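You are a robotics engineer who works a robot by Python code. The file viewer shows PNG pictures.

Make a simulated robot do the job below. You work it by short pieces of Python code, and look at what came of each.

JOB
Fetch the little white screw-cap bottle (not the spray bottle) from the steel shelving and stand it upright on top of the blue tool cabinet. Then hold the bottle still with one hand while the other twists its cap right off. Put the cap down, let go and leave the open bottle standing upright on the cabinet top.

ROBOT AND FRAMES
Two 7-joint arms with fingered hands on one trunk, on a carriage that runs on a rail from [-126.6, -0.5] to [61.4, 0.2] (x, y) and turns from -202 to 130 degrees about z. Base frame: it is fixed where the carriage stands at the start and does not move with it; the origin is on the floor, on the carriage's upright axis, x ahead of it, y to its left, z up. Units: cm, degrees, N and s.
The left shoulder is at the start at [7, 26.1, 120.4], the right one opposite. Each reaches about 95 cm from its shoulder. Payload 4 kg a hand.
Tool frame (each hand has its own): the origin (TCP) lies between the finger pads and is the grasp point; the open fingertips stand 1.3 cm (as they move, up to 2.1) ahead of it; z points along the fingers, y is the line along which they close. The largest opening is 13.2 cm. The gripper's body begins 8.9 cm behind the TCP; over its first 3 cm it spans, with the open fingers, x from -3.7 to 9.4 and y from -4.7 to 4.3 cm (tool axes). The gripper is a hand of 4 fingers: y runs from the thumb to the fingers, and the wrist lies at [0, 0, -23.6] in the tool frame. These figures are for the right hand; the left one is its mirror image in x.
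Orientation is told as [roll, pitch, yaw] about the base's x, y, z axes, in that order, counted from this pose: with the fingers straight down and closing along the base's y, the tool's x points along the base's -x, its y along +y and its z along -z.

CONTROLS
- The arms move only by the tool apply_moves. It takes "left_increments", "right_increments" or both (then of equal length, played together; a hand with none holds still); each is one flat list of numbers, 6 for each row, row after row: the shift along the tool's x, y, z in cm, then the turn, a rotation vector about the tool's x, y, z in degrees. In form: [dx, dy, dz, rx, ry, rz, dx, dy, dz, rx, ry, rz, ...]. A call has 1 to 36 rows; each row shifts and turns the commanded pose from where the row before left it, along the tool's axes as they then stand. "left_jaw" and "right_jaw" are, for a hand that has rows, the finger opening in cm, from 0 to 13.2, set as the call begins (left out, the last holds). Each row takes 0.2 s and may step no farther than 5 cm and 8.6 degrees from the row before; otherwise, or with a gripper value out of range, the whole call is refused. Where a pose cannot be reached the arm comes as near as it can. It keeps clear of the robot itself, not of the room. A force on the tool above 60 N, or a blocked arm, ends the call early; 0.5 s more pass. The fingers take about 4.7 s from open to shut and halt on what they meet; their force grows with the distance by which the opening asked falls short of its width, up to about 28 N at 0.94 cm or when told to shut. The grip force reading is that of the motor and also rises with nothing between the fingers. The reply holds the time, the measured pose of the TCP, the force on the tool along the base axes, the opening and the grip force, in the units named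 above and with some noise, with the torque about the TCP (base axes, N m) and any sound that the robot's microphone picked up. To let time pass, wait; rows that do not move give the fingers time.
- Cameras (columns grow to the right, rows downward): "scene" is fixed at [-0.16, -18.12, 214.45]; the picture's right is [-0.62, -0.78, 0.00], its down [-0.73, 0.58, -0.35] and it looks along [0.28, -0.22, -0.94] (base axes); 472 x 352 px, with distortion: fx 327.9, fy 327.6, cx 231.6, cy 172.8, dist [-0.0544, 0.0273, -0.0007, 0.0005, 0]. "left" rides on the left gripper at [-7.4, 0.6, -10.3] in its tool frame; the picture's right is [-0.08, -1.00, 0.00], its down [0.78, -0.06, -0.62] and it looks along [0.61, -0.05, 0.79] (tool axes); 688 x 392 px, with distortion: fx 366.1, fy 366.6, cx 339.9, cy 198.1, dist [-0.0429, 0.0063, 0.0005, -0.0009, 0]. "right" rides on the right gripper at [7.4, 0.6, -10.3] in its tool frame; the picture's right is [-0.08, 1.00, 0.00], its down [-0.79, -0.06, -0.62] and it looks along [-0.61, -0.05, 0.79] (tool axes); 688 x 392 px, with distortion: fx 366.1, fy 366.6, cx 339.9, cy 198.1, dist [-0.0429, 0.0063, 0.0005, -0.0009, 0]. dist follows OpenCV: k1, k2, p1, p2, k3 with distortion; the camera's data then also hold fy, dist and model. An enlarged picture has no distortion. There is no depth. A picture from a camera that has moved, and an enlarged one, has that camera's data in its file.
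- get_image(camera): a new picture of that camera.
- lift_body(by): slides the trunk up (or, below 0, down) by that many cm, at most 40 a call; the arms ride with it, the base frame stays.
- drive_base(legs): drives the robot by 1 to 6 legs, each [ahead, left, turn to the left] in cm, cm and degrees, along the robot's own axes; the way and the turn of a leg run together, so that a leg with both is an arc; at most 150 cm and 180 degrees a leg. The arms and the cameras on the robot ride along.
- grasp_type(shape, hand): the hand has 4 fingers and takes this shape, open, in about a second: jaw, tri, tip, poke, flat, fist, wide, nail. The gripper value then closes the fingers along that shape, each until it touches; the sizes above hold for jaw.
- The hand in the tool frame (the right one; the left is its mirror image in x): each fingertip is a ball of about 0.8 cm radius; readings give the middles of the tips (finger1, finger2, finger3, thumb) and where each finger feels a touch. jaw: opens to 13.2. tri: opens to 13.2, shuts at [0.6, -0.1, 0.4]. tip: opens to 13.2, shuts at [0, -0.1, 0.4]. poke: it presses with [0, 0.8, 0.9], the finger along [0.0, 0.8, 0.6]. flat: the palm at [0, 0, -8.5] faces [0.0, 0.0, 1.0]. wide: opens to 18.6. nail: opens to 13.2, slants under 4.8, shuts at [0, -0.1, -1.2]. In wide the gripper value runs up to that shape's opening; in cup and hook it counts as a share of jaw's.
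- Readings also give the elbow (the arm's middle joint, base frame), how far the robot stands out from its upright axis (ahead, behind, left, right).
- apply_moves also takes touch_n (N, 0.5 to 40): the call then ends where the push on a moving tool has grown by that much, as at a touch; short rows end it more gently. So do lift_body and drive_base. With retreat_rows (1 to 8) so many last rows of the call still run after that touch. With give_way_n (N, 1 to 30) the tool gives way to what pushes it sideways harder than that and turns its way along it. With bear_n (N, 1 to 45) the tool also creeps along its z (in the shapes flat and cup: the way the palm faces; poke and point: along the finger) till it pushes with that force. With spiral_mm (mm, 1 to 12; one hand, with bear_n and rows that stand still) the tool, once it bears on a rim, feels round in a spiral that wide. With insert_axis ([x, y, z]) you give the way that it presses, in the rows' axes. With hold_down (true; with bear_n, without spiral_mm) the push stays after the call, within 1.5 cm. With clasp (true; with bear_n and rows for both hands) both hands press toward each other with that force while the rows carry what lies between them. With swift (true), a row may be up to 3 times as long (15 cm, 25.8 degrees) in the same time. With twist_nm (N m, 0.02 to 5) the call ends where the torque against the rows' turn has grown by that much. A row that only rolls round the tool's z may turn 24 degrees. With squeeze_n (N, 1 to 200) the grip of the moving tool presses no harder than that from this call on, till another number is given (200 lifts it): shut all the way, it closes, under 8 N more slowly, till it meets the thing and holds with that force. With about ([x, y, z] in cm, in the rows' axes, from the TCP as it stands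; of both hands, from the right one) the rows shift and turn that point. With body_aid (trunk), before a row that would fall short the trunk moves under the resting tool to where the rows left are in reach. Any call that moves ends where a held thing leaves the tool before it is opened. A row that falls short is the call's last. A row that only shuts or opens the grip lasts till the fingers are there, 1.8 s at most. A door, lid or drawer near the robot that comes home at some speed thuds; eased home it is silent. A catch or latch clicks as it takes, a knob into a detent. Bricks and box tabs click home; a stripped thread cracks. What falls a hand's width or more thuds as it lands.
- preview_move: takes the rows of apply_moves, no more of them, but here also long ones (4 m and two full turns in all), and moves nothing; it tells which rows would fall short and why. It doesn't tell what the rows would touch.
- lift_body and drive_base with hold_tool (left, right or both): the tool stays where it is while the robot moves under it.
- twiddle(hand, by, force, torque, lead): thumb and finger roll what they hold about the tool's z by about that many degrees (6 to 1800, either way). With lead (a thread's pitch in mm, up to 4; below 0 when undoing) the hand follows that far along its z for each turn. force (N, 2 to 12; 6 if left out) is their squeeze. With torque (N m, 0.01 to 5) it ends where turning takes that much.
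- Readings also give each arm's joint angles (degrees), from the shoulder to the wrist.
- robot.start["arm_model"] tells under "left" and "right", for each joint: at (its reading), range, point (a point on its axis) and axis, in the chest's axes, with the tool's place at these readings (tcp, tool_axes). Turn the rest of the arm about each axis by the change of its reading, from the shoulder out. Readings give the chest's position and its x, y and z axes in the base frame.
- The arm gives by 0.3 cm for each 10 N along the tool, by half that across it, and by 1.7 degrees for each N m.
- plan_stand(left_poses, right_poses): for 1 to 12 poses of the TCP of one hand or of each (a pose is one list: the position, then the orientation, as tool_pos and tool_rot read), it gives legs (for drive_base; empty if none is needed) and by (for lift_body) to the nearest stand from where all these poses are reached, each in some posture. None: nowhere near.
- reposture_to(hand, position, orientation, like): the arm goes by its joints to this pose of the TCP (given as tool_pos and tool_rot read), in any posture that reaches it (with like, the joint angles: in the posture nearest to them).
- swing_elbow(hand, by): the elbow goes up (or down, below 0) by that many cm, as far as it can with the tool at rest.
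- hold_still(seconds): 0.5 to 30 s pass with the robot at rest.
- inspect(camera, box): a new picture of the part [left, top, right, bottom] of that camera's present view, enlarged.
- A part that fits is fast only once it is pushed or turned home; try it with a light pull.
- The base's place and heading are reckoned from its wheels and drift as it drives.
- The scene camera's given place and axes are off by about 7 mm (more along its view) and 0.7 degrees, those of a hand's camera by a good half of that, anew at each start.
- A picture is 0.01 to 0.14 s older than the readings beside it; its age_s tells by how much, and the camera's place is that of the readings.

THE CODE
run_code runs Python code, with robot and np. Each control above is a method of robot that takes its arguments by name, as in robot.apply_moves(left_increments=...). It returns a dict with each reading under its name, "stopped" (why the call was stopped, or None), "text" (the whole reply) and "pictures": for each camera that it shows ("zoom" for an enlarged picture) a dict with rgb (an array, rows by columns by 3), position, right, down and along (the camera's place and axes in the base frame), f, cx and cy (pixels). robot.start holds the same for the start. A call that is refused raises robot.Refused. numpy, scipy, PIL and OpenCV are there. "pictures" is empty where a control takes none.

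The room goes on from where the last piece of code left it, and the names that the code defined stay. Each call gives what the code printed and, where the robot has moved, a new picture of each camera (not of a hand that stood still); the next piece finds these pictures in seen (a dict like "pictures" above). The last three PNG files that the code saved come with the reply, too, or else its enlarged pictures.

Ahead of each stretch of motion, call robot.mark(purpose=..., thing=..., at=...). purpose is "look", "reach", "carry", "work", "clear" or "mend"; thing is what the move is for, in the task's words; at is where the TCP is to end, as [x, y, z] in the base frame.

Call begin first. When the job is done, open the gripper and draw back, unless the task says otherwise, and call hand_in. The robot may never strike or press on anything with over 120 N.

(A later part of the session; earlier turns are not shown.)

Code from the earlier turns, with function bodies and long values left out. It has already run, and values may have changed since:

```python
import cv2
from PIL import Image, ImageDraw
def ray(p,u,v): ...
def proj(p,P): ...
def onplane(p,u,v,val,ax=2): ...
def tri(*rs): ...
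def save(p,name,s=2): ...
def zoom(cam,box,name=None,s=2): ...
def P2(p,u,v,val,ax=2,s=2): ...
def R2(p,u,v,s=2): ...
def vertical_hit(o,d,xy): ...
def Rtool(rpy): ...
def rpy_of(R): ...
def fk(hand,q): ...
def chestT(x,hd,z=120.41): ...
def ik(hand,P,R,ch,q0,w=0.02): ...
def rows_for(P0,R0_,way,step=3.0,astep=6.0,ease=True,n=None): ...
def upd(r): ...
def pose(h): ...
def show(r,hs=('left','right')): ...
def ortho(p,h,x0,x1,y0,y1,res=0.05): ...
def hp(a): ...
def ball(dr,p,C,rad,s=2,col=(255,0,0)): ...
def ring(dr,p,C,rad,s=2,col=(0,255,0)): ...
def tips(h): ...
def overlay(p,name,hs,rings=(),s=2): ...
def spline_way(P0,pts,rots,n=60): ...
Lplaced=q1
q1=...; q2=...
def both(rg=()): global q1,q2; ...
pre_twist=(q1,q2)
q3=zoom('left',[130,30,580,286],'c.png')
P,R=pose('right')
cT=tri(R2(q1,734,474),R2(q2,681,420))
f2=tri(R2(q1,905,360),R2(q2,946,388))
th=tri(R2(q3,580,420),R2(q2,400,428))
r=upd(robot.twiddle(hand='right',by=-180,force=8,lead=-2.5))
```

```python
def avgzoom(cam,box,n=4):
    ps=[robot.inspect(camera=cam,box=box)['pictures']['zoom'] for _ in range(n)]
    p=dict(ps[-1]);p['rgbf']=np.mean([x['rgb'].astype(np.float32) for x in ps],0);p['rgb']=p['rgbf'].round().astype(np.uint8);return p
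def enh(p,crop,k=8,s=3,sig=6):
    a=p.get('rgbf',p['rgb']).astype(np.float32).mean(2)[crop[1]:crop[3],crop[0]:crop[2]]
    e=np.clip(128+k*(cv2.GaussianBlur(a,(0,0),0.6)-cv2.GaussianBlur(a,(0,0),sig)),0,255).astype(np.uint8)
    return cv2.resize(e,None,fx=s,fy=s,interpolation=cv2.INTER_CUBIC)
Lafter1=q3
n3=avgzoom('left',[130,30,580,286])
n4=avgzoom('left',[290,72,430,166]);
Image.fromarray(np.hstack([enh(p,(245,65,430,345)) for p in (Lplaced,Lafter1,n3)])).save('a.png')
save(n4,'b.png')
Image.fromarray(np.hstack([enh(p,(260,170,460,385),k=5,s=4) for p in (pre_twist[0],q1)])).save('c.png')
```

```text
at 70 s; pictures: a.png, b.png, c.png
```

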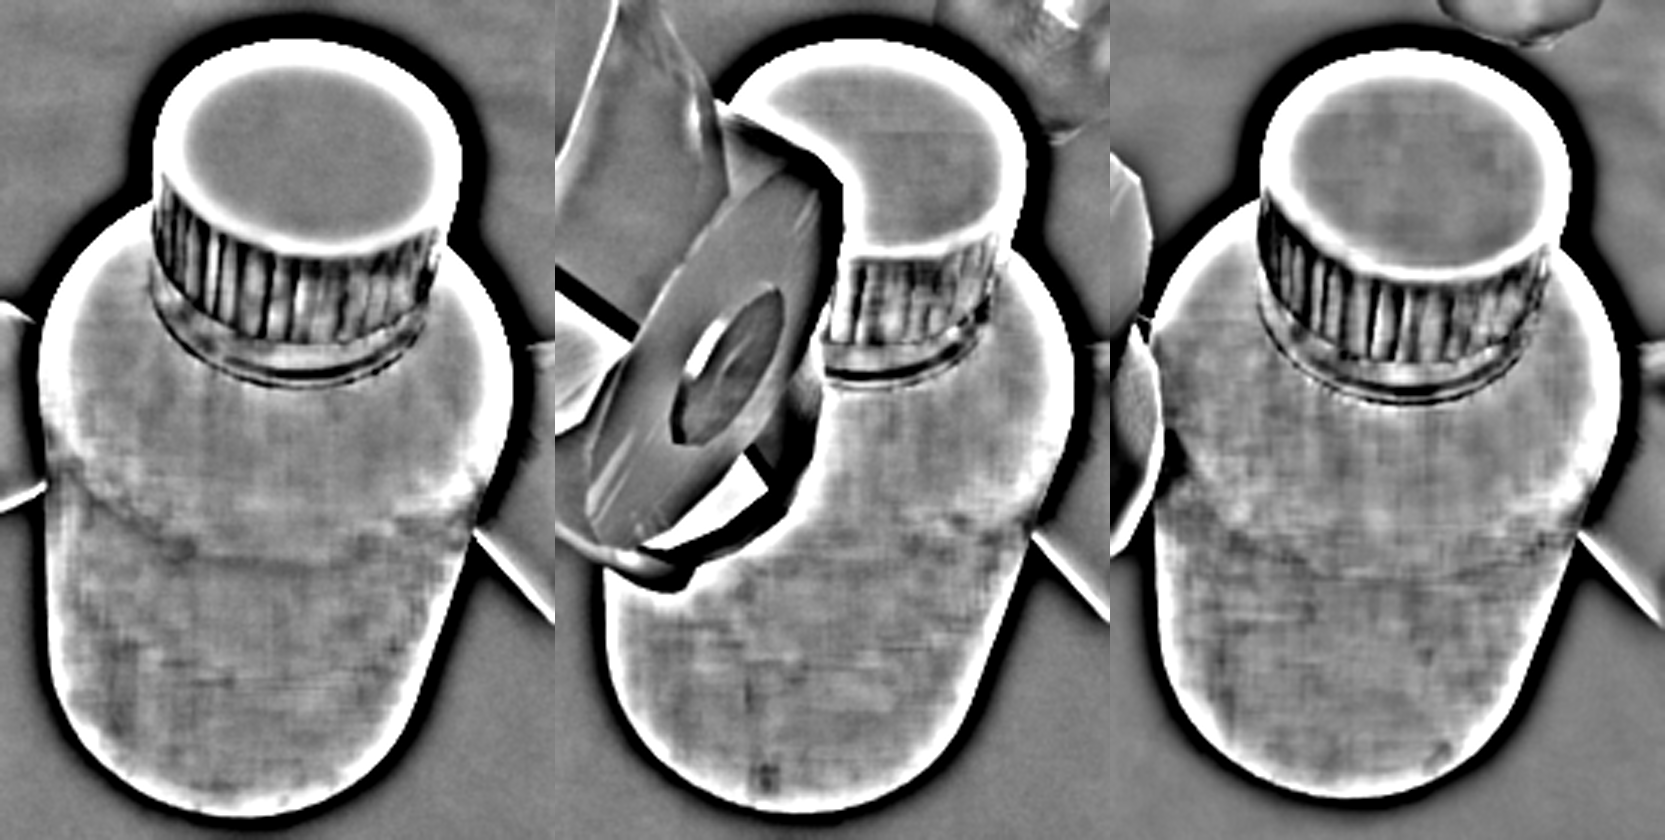

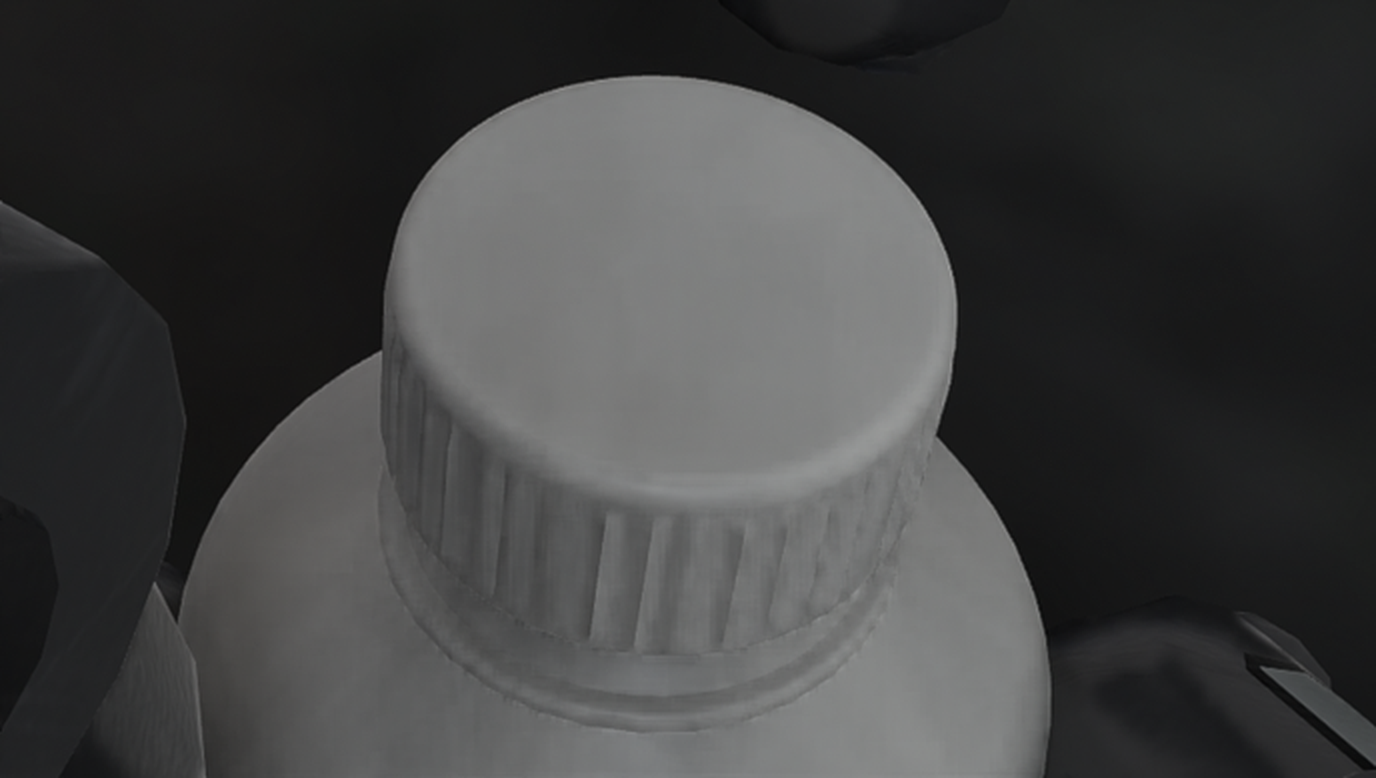

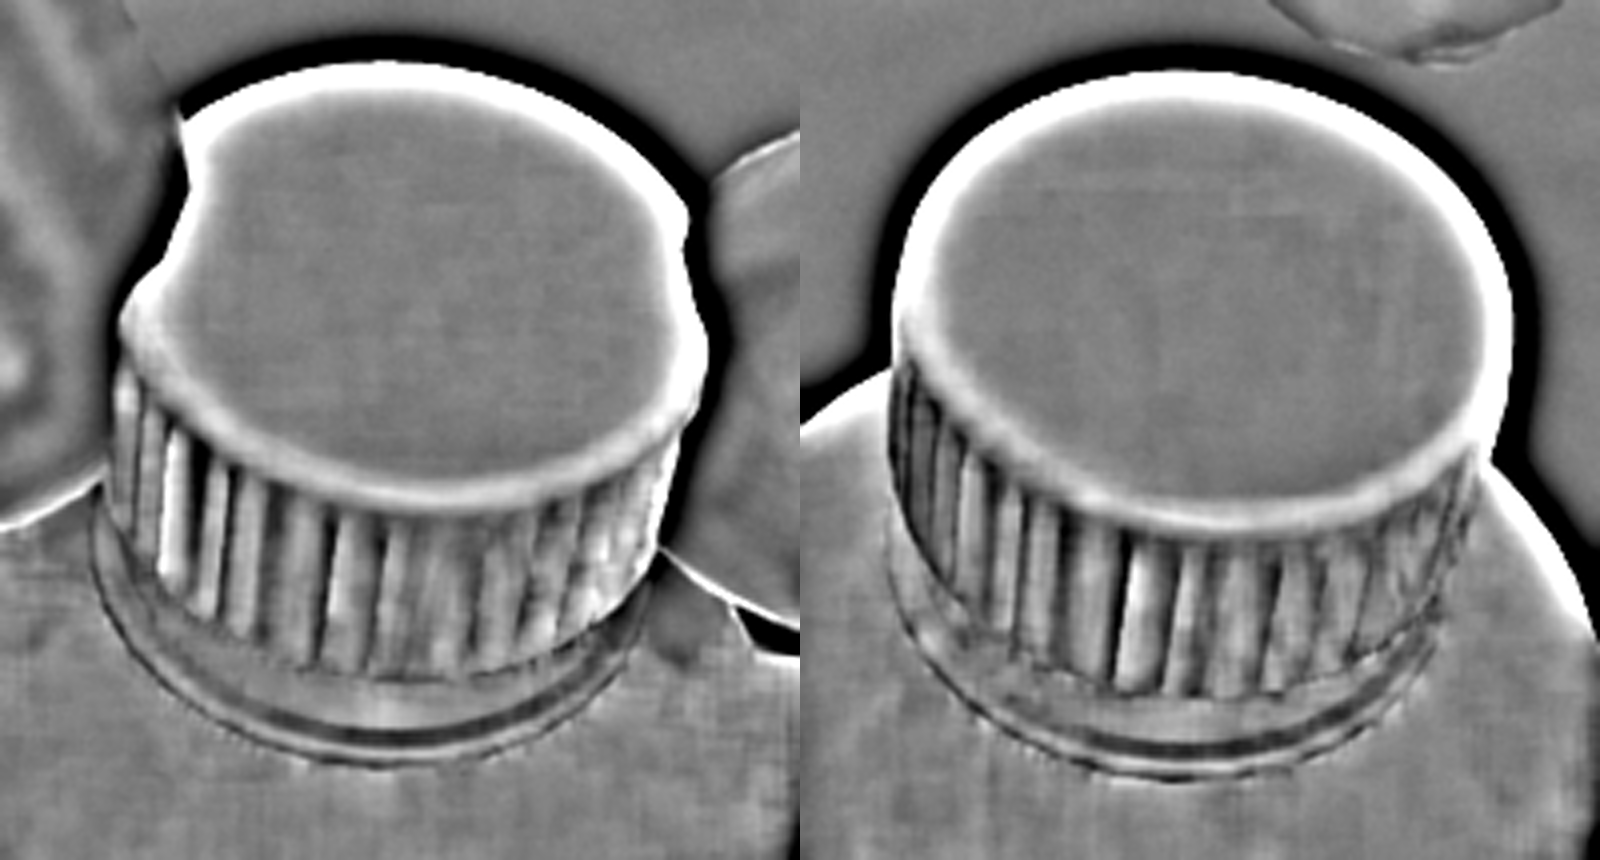

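```python
robot.mark(purpose='mend',thing='cap of the bottle',at=[14.5,-65.1,102.9])
PL,RL=pose('left')
dl=[float(x) for x in RL.T@np.array([0,0,-0.08])]+[0,0,0]
r=upd(robot.apply_moves(left_increments=dl*3+[0]*12,right_increments=[-0.23,0.1,0.05,0,0,0]*3+[0]*12,right_jaw=2.7));print(r['text'])
both()
n3=zoom('left',[130,30,580,286],'c.png')
```

```text
t: 71.5
left_tool_pos: [14.64, -64.54, 99.89]
left_tool_rot: [-0.1, -71.1, -109.8]
left_ft_force: [0.1, -0.6, 3.9]
left_mean force: [-0.13, -0.73, 3.67]
left_ft_torque: [0.01, 0.01, -0.04]
left_gripper_width: 2.93
left_gripper_force: 21.9
left_shape: tip
left_fingertips: [[-2.37, 7.68, 0.29], [0.04, 2.06, 0.49], [2.25, 7.72, 0.32], [0.0, -2.46, 0.29]]
left_touch: [-, [0.02, 1.54, 0.48], -, [-0.01, -1.78, 0.37]]
left_joint angles: [68.9, -7.3, -78.9, 84.2, -163.7, 47.0, -36.2]
left_elbow: [51.06, -26.45, 107.33]
right_tool_pos: [14.37, -65.17, 102.86]
right_tool_rot: [0.1, 0.4, 127.5]
right_ft_force: [0.4, -1.4, -0.6]
right_mean force: [-0.35, 0.06, -0.16]
right_ft_torque: [-0.03, 0.01, -0.01]
right_gripper_width: 2.76
right_gripper_force: 0.0
right_shape: tip
right_fingertips: [[2.3, 10.31, -1.35], [0.0, 2.07, 0.54], [-2.35, 10.28, -1.34], [0.03, -2.23, 0.31]]
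right_joint angles: [-47.9, 136.7, 33.8, 90.9, -58.9, 68.1, -70.5]
right_elbow: [-14.09, -50.96, 137.37]
left joints allow a turn about the tool's z of: [130.0, -220.0]
right joints allow a turn about the tool's z of: [250.0, -100.0]
trunk travel left (down, up): [-67.8, 26.2]
robot x, y, heading: [14.19, 0.28, -59.7]
stands out: [66.3, 91.9, 64.9, 146.2]
chest position: [14.51, 0.16, 120.15]
chest axes: [[0.5058, -0.8626, 0.0003], [0.8626, 0.5058, -0.0001], [0.0, 0.0003, 1.0]]
at 72 s; pictures: scene, right, a.png, b.png, c.png
```

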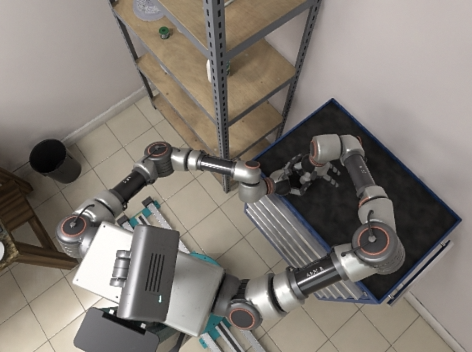

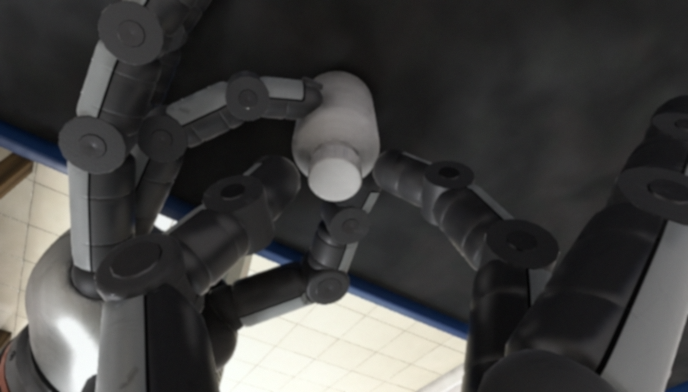

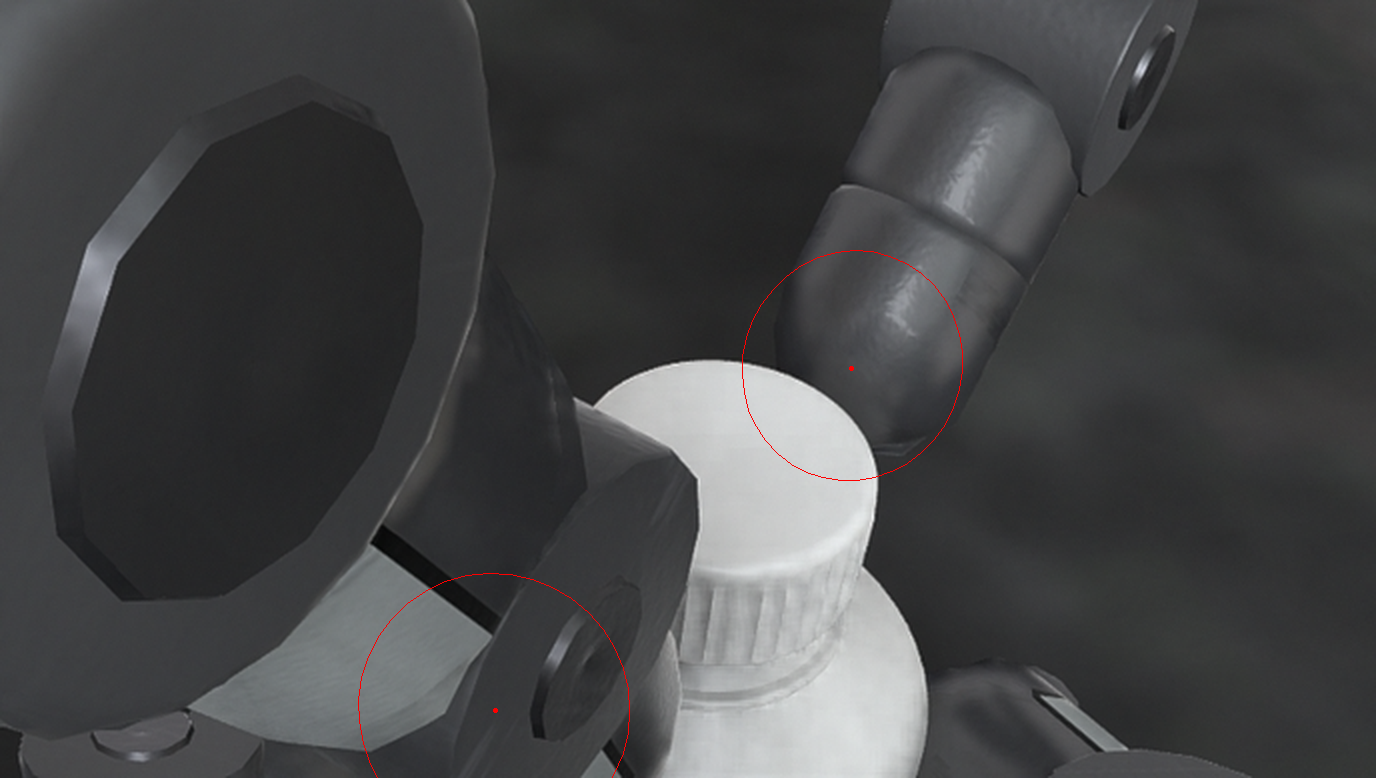

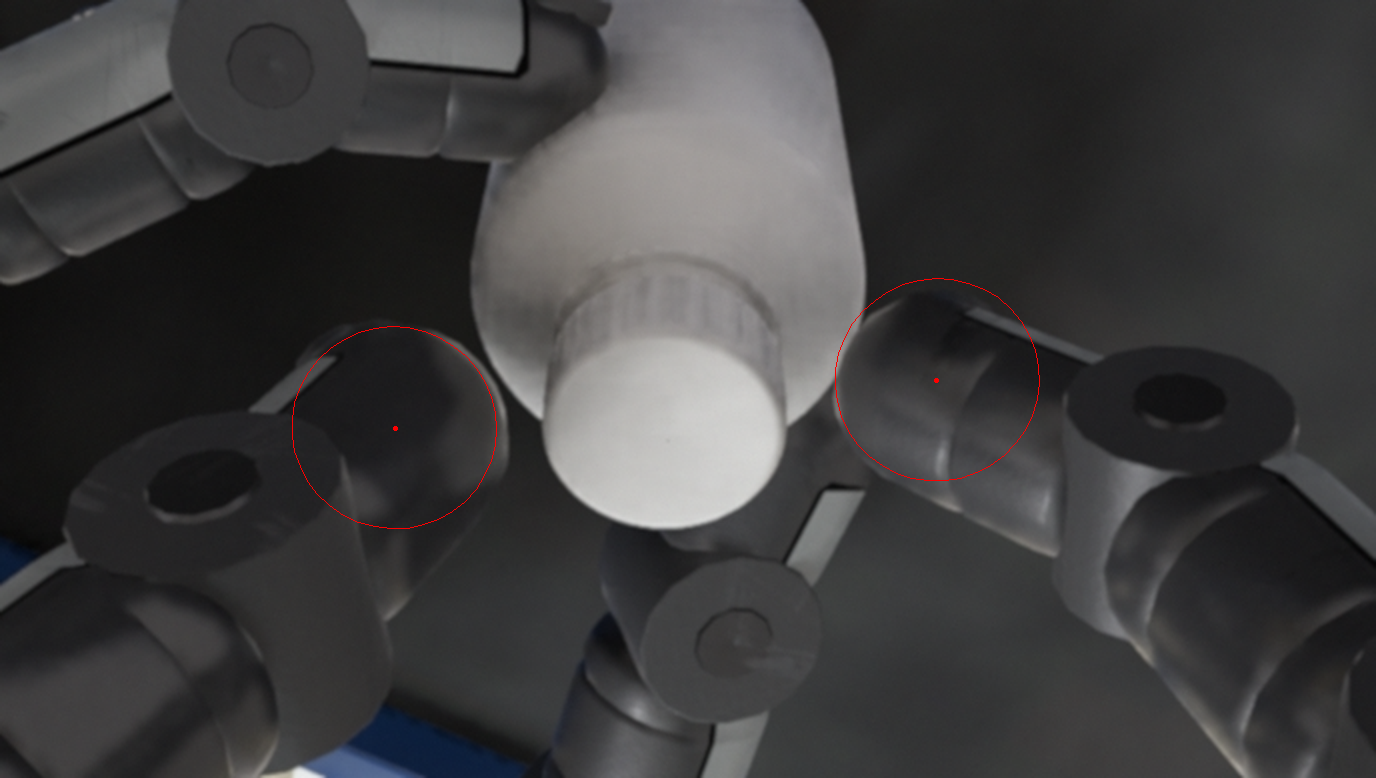

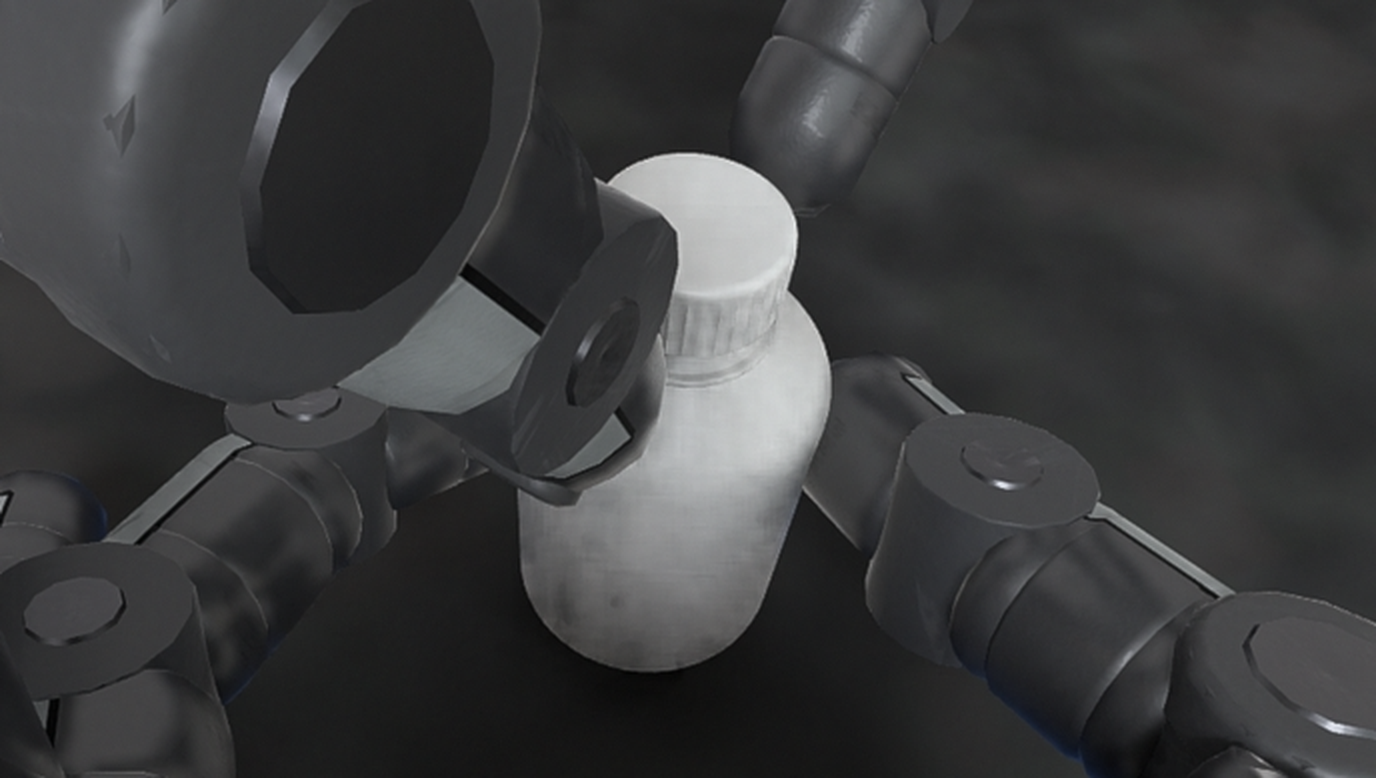

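```python
def brief(r):
    print('t',r['t'],r['stopped'])
    for h in ('left','right'):
        print(' ',h,*[f"{k}={r.get(h+'_'+k)}" for k in ('tool_pos','tool_rot','ft_force','mean force','ft_torque','gripper_width','gripper_force','touch')],'tips',r[h+'_fingertips'][1],r[h+'_fingertips'][3])
    for l in r['text'].splitlines():
        if any(w in l for w in ('sound','heard','click','thud','crack')): print(l)
robot.mark(purpose='work',thing='cap of the bottle',at=[14.4,-65.15,102.9])
r=upd(robot.apply_moves(right_increments=[0]*6*10,left_increments=[0]*6*10,right_jaw=0,squeeze_n=200));brief(r)
both()
```

```text
t 74.5 None
  left tool_pos=[14.62, -64.54, 99.88] tool_rot=[-0.1, -71.0, -109.9] ft_force=[-0.5, -0.1, 4.2] mean force=[-0.56, -0.46, 3.61] ft_torque=[0.04, 0.01, 0.0] gripper_width=2.98 gripper_force=28.0 touch=[None, [-0.03, 1.77, 0.54], None, [0.03, -1.79, 0.26]] tips [0.04, 2.06, 0.49] [0.05, -2.44, 0.19]
  right tool_pos=[14.38, -65.0, 102.8] tool_rot=[0.1, 0.4, 127.5] ft_force=[1.4, 0.1, -0.7] mean force=[0.38, 0.11, -0.01] ft_torque=[0.03, -0.01, -0.01] gripper_width=1.49 gripper_force=29.0 touch=[None, [-0.04, 0.8, 0.41], None, [-0.05, -1.06, 0.29]] tips [0.0, 1.32, 0.46] [0.02, -1.73, 0.31]
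at 75 s; pictures: scene, right, a.png, b.png
```

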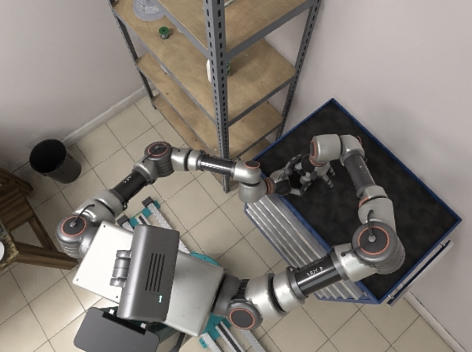

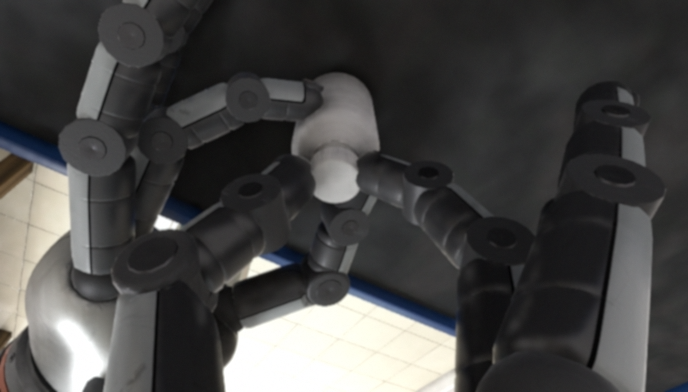

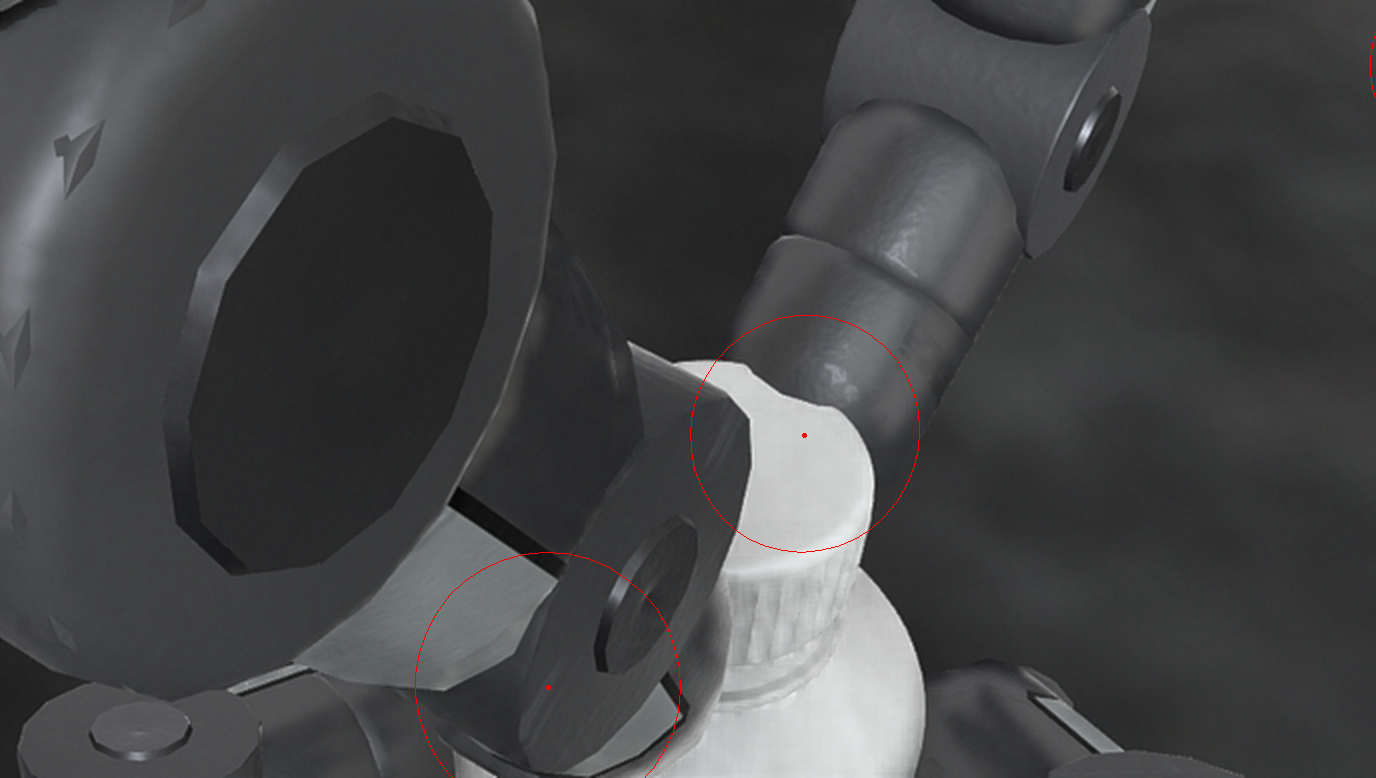

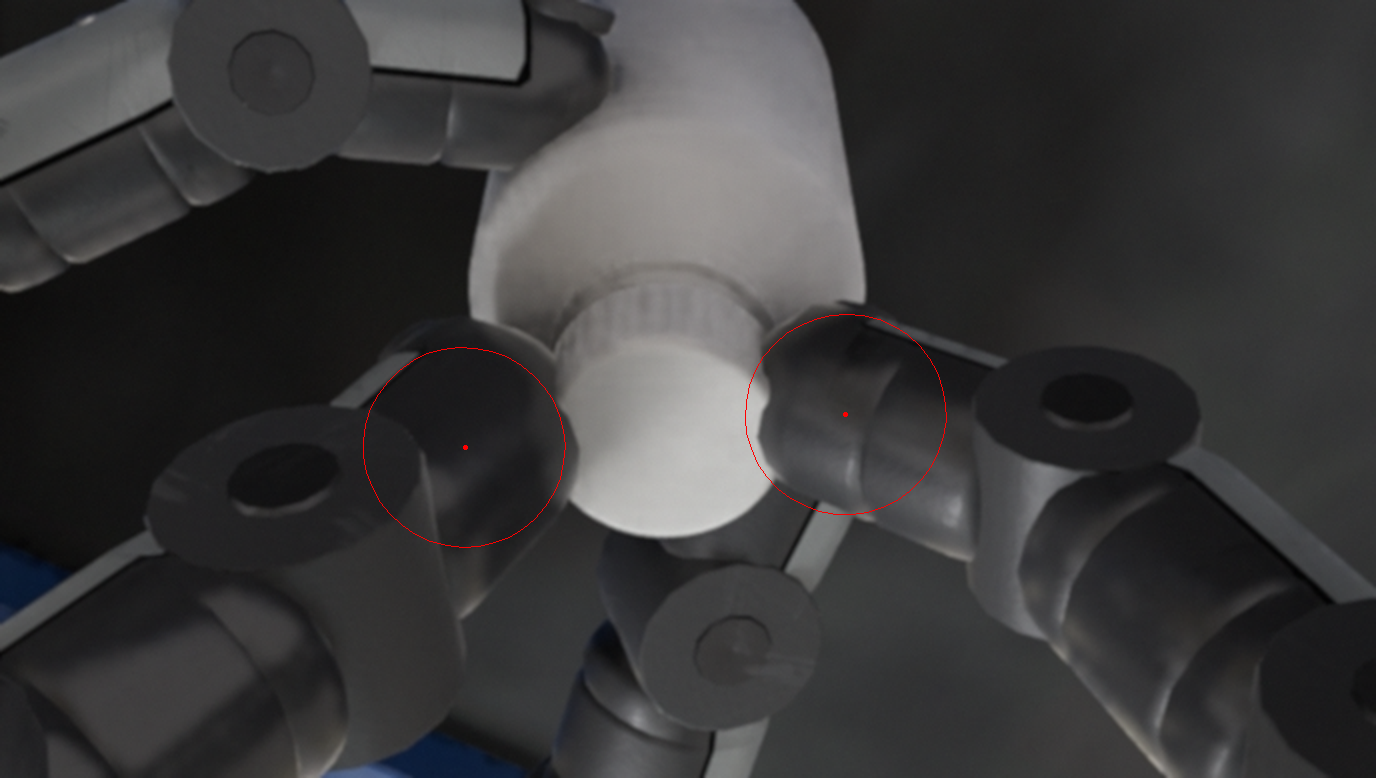

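```python
def capviews():
    a=zoom('right',[275,135,395,203]);b=zoom('left',[290,72,430,166]);return a,b
def sheet(vs,name='a.png'):
    rows_=[]
    for a,b in vs:
        rows_.append(np.hstack([a['rgb'][:,150:560],np.dstack([enh(a,(150,0,560,389),k=10,s=1,sig=8)]*3),b['rgb'][:,130:560],np.dstack([enh(b,(130,0,560,389),k=8,s=1,sig=8)]*3)]))
    Image.fromarray(np.vstack(rows_)).save(name)
vs=[capviews()]
for a in ([2,2.5,2.5],[2.5,3,2.5]):
    rows=[]
    for x in a: rows+=[0,0,0,0,0,-x]
    r=upd(robot.apply_moves(right_increments=rows,about=[0,-0.17,0]));brief(r)
    vs.append(capviews())
sheet(vs)
```

```text
t 76.0 None
  left tool_pos=[14.61, -64.56, 99.9] tool_rot=[0.0, -71.0, -109.8] ft_force=[-2.2, -1.5, 5.5] mean force=None ft_torque=[-0.02, 0.01, 0.09] gripper_width=2.98 gripper_force=28.6 touch=[None, [0.0, 1.69, 0.55], None, [-0.01, -1.85, 0.3]] tips [0.04, 2.06, 0.49] [0.05, -2.44, 0.19]
  right tool_pos=[14.41, -65.03, 102.84] tool_rot=[0.1, 0.4, 134.2] ft_force=[1.1, 0.8, -2.7] mean force=None ft_torque=[0.01, -0.03, -0.1] gripper_width=1.49 gripper_force=28.3 touch=[None, [0.02, 0.9, 0.46], None, [-0.08, -1.15, 0.32]] tips [0.0, 1.32, 0.46] [0.02, -1.73, 0.31]
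t 76.9 None
  left tool_pos=[14.74, -64.78, 99.85] tool_rot=[0.0, -71.1, -109.7] ft_force=[-0.1, 0.6, 4.7] mean force=None ft_torque=[-0.04, -0.01, 0.17] gripper_width=2.98 gripper_force=28.3 touch=[None, [0.04, 1.74, 0.41], None, [0.04, -1.78, 0.31]] tips [0.04, 2.06, 0.49] [0.05, -2.44, 0.19]
  right tool_pos=[14.39, -65.16, 102.84] tool_rot=[0.0, 0.3, 142.2] ft_force=[1.1, -1.0, 0.0] mean force=None ft_torque=[0.0, 0.02, -0.14] gripper_width=1.49 gripper_force=28.0 touch=[None, [0.03, 0.88, 0.45], None, [-0.04, -1.13, 0.32]] tips [0.0, 1.32, 0.46] [0.02, -1.73, 0.31]
at 77 s; pictures: scene, right, a.png
```

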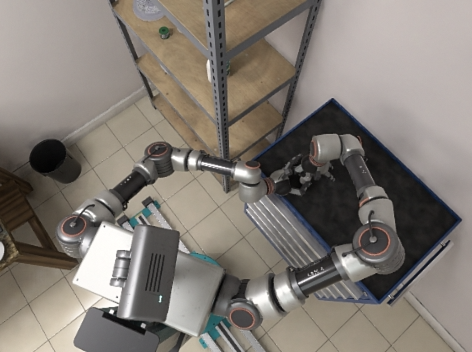

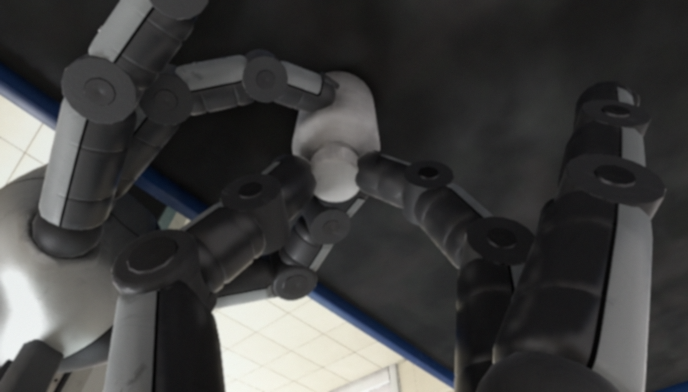

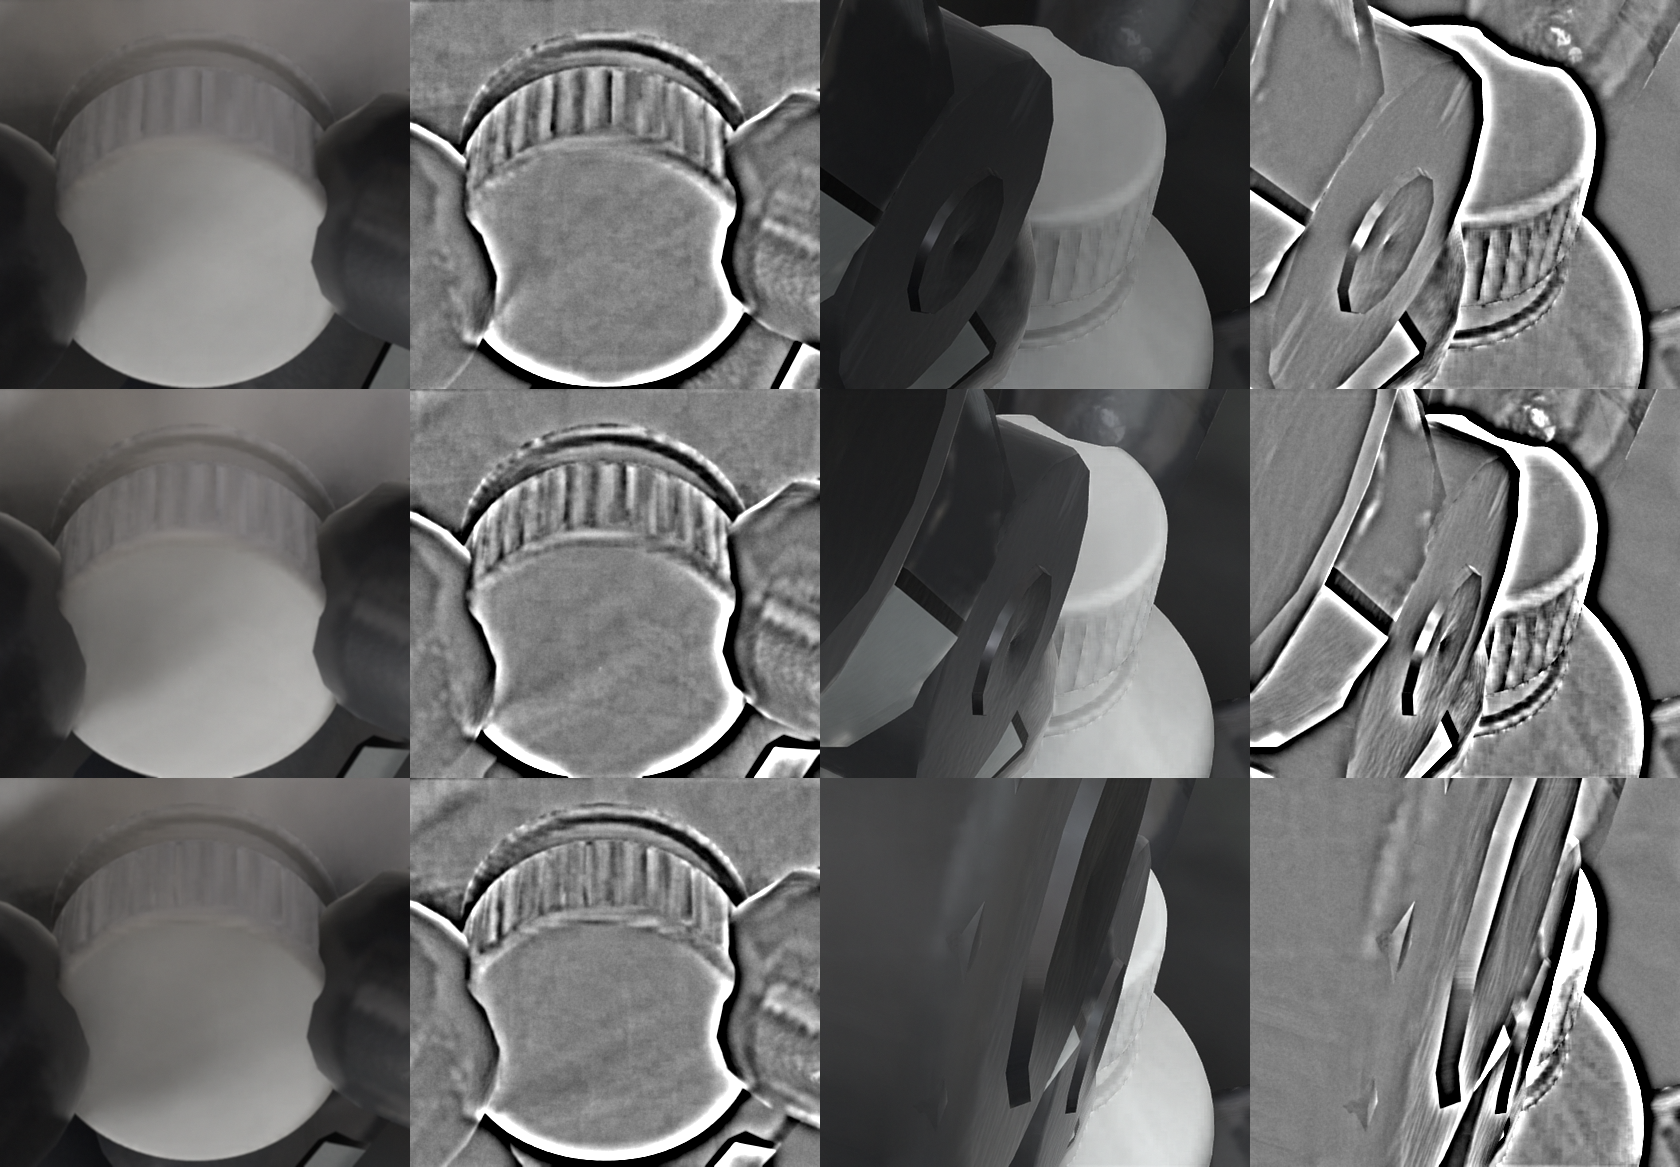

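```python
vs=[]
for a in ([2.5,3,2.5],[2.5,3,2.5],[2.5,3,2.5]):
    rows=[]
    for x in a: rows+=[0,0,0,0,0,-x]
    r=upd(robot.apply_moves(right_increments=rows,about=[0,-0.17,0]));brief(r)
    vs.append(capviews())
    if np.linalg.norm(r['right_ft_force'][:2])>6: break
sheet(vs)
```

```text
t 77.9 None
  left tool_pos=[14.74, -64.76, 99.86] tool_rot=[0.0, -71.1, -109.7] ft_force=[-0.6, 1.2, 5.5] mean force=None ft_torque=[-0.01, -0.01, 0.19] gripper_width=2.98 gripper_force=28.1 touch=[None, [0.0, 1.66, 0.49], None, [-0.01, -1.76, 0.34]] tips [0.04, 2.06, 0.49] [0.05, -2.44, 0.19]
  right tool_pos=[14.4, -65.15, 102.89] tool_rot=[0.3, 0.3, 150.3] ft_force=[1.3, -0.4, 0.3] mean force=None ft_torque=[-0.02, 0.04, -0.18] gripper_width=1.49 gripper_force=27.7 touch=[None, [0.0, 0.96, 0.51], None, [0.04, -1.06, 0.4]] tips [0.0, 1.32, 0.46] [0.02, -1.73, 0.31]
t 78.9 None
  left tool_pos=[14.76, -64.79, 99.84] tool_rot=[-0.1, -71.1, -109.7] ft_force=[-1.3, -1.1, 4.4] mean force=None ft_torque=[-0.05, 0.0, 0.09] gripper_width=2.98 gripper_force=27.9 touch=[None, [0.0, 1.71, 0.45], None, [0.01, -1.81, 0.31]] tips [0.04, 2.06, 0.49] [0.05, -2.44, 0.19]
  right tool_pos=[14.48, -65.29, 102.84] tool_rot=[0.3, 0.3, 158.1] ft_force=[0.3, 0.7, -0.2] mean force=None ft_torque=[0.01, 0.0, -0.12] gripper_width=1.49 gripper_force=27.8 touch=[None, [-0.04, 0.87, 0.5], None, [-0.01, -1.08, 0.22]] tips [0.0, 1.32, 0.46] [0.02, -1.73, 0.31]
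t 79.8 None
  left tool_pos=[14.77, -64.8, 99.85] tool_rot=[-0.1, -71.1, -109.7] ft_force=[1.3, -0.6, 5.0] mean force=None ft_torque=[0.0, 0.02, -0.01] gripper_width=2.93 gripper_force=28.2 touch=[None, [0.02, 1.62, 0.53], None, [-0.02, -1.8, 0.3]] tips [0.04, 2.06, 0.49] [0.03, -2.44, 0.33]
  right tool_pos=[14.42, -65.26, 102.8] tool_rot=[0.5, 0.2, 166.2] ft_force=[-1.2, 0.2, 0.3] mean force=None ft_torque=[0.02, -0.01, 0.0] gripper_width=1.49 gripper_force=28.3 touch=[None, [0.01, 0.94, 0.42], None, [0.14, -1.14, 0.29]] tips [0.0, 1.32, 0.46] [0.02, -1.73, 0.31]
at 80 s; pictures: scene, right, a.png
```

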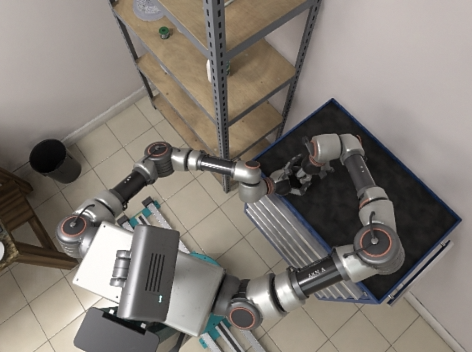

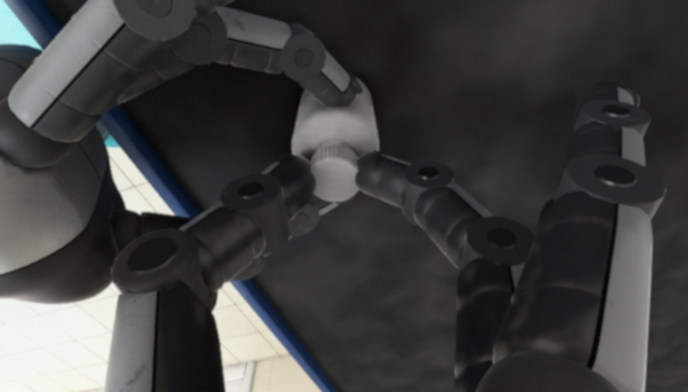

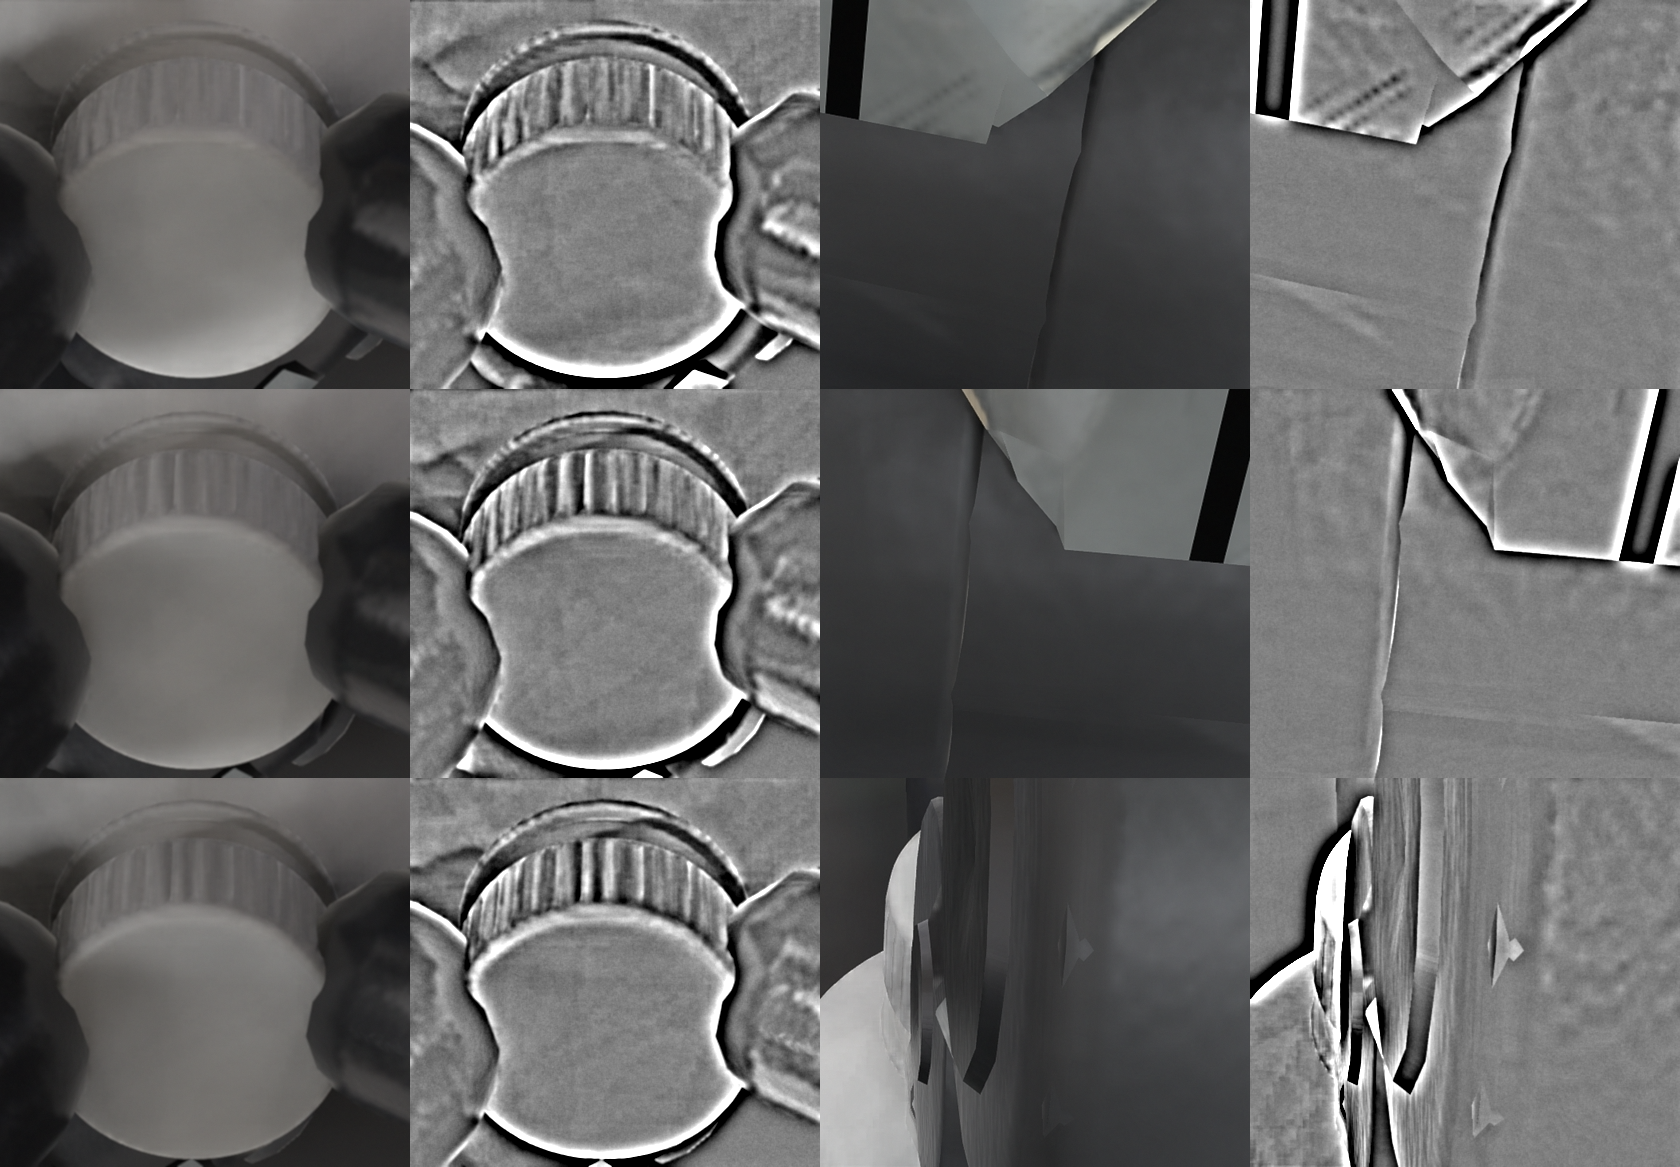

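```python
def turn_rows(total,pitch=0.0,mx=18):
    n=max(3,int(np.ceil(abs(total)/mx))+1);w=np.ones(n);w[0]=w[-1]=0.5;w=w/w.sum()*total
    out=[]
    for x in w: out+=[0,0,float(-pitch*x/360),0,0,float(-x)]
    return out
robot.mark(purpose='work',thing='cap of the bottle',at=[14.4,-65.2,103.2])
r=upd(robot.apply_moves(right_increments=turn_rows(38,0.27),about=[0,-0.17,0],squeeze_n=10,twist_nm=0.25));brief(r)
both()
if r['stopped'] is None:
    e1=(q1,q2)
    r=upd(robot.apply_moves(right_increments=[0]*6,right_jaw=2.8));brief(r)
    r=upd(robot.apply_moves(right_increments=turn_rows(-137,0,22),about=[0,-0.17,0]));brief(r)
    both();save(e1[0],'c.png')
```

```text
t 81.6 None
  left tool_pos=[14.79, -64.78, 99.85] tool_rot=[0.0, -71.1, -109.8] ft_force=[1.1, -0.2, 3.8] mean force=None ft_torque=[0.0, 0.04, 0.01] gripper_width=2.93 gripper_force=28.1 touch=[None, [-0.02, 1.55, 0.39], None, [-0.01, -1.85, 0.32]] tips [0.04, 2.06, 0.49] [0.03, -2.44, 0.33]
  right tool_pos=[14.51, -65.19, 102.9] tool_rot=[0.5, 0.1, -155.4] ft_force=[-1.5, 1.3, 1.2] mean force=None ft_torque=[0.0, 0.02, -0.04] gripper_width=1.42 gripper_force=9.5 touch=[None, [0.06, 0.94, 0.37], None, [-0.01, -1.17, 0.29]] tips [-0.05, 1.38, 0.47] [-0.02, -1.82, 0.42]
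t 83.1 None
  left tool_pos=[14.77, -64.78, 99.85] tool_rot=[0.0, -71.1, -109.9] ft_force=[0.0, 0.0, 4.9] mean force=[0.49, -0.53, 4.5] ft_torque=[-0.02, -0.03, 0.03] gripper_width=2.93 gripper_force=28.1 touch=[None, [-0.04, 1.65, 0.53], None, [0.01, -1.81, 0.36]] tips [0.04, 2.06, 0.49] [0.03, -2.44, 0.33]
  right tool_pos=[14.55, -65.2, 102.87] tool_rot=[0.5, 0.1, -155.4] ft_force=[0.1, 0.2, 0.5] mean force=[-0.61, 0.22, 0.4] ft_torque=[-0.02, -0.04, 0.04] gripper_width=2.66 gripper_force=0.0 touch=None tips [0.02, 2.2, 0.54] [-0.04, -2.41, 0.46]
t 85.1 None
  left tool_pos=[14.76, -64.76, 99.85] tool_rot=[0.0, -71.1, -109.9] ft_force=[-0.1, 0.1, 4.1] mean force=None ft_torque=[0.01, 0.02, -0.02] gripper_width=2.93 gripper_force=28.1 touch=[None, [-0.03, 1.65, 0.53], None, [-0.03, -1.83, 0.29]] tips [0.04, 2.06, 0.49] [0.03, -2.44, 0.33]
  right tool_pos=[14.35, -64.99, 103.0] tool_rot=[-0.4, 0.2, 67.4] ft_force=[0.4, 0.1, -0.4] mean force=None ft_torque=[0.01, 0.0, 0.01] gripper_width=2.66 gripper_force=0.1 touch=None tips [0.02, 2.2, 0.54] [0.04, -2.35, 0.43]
at 85 s; pictures: scene, right, a.png, b.png, c.png
```

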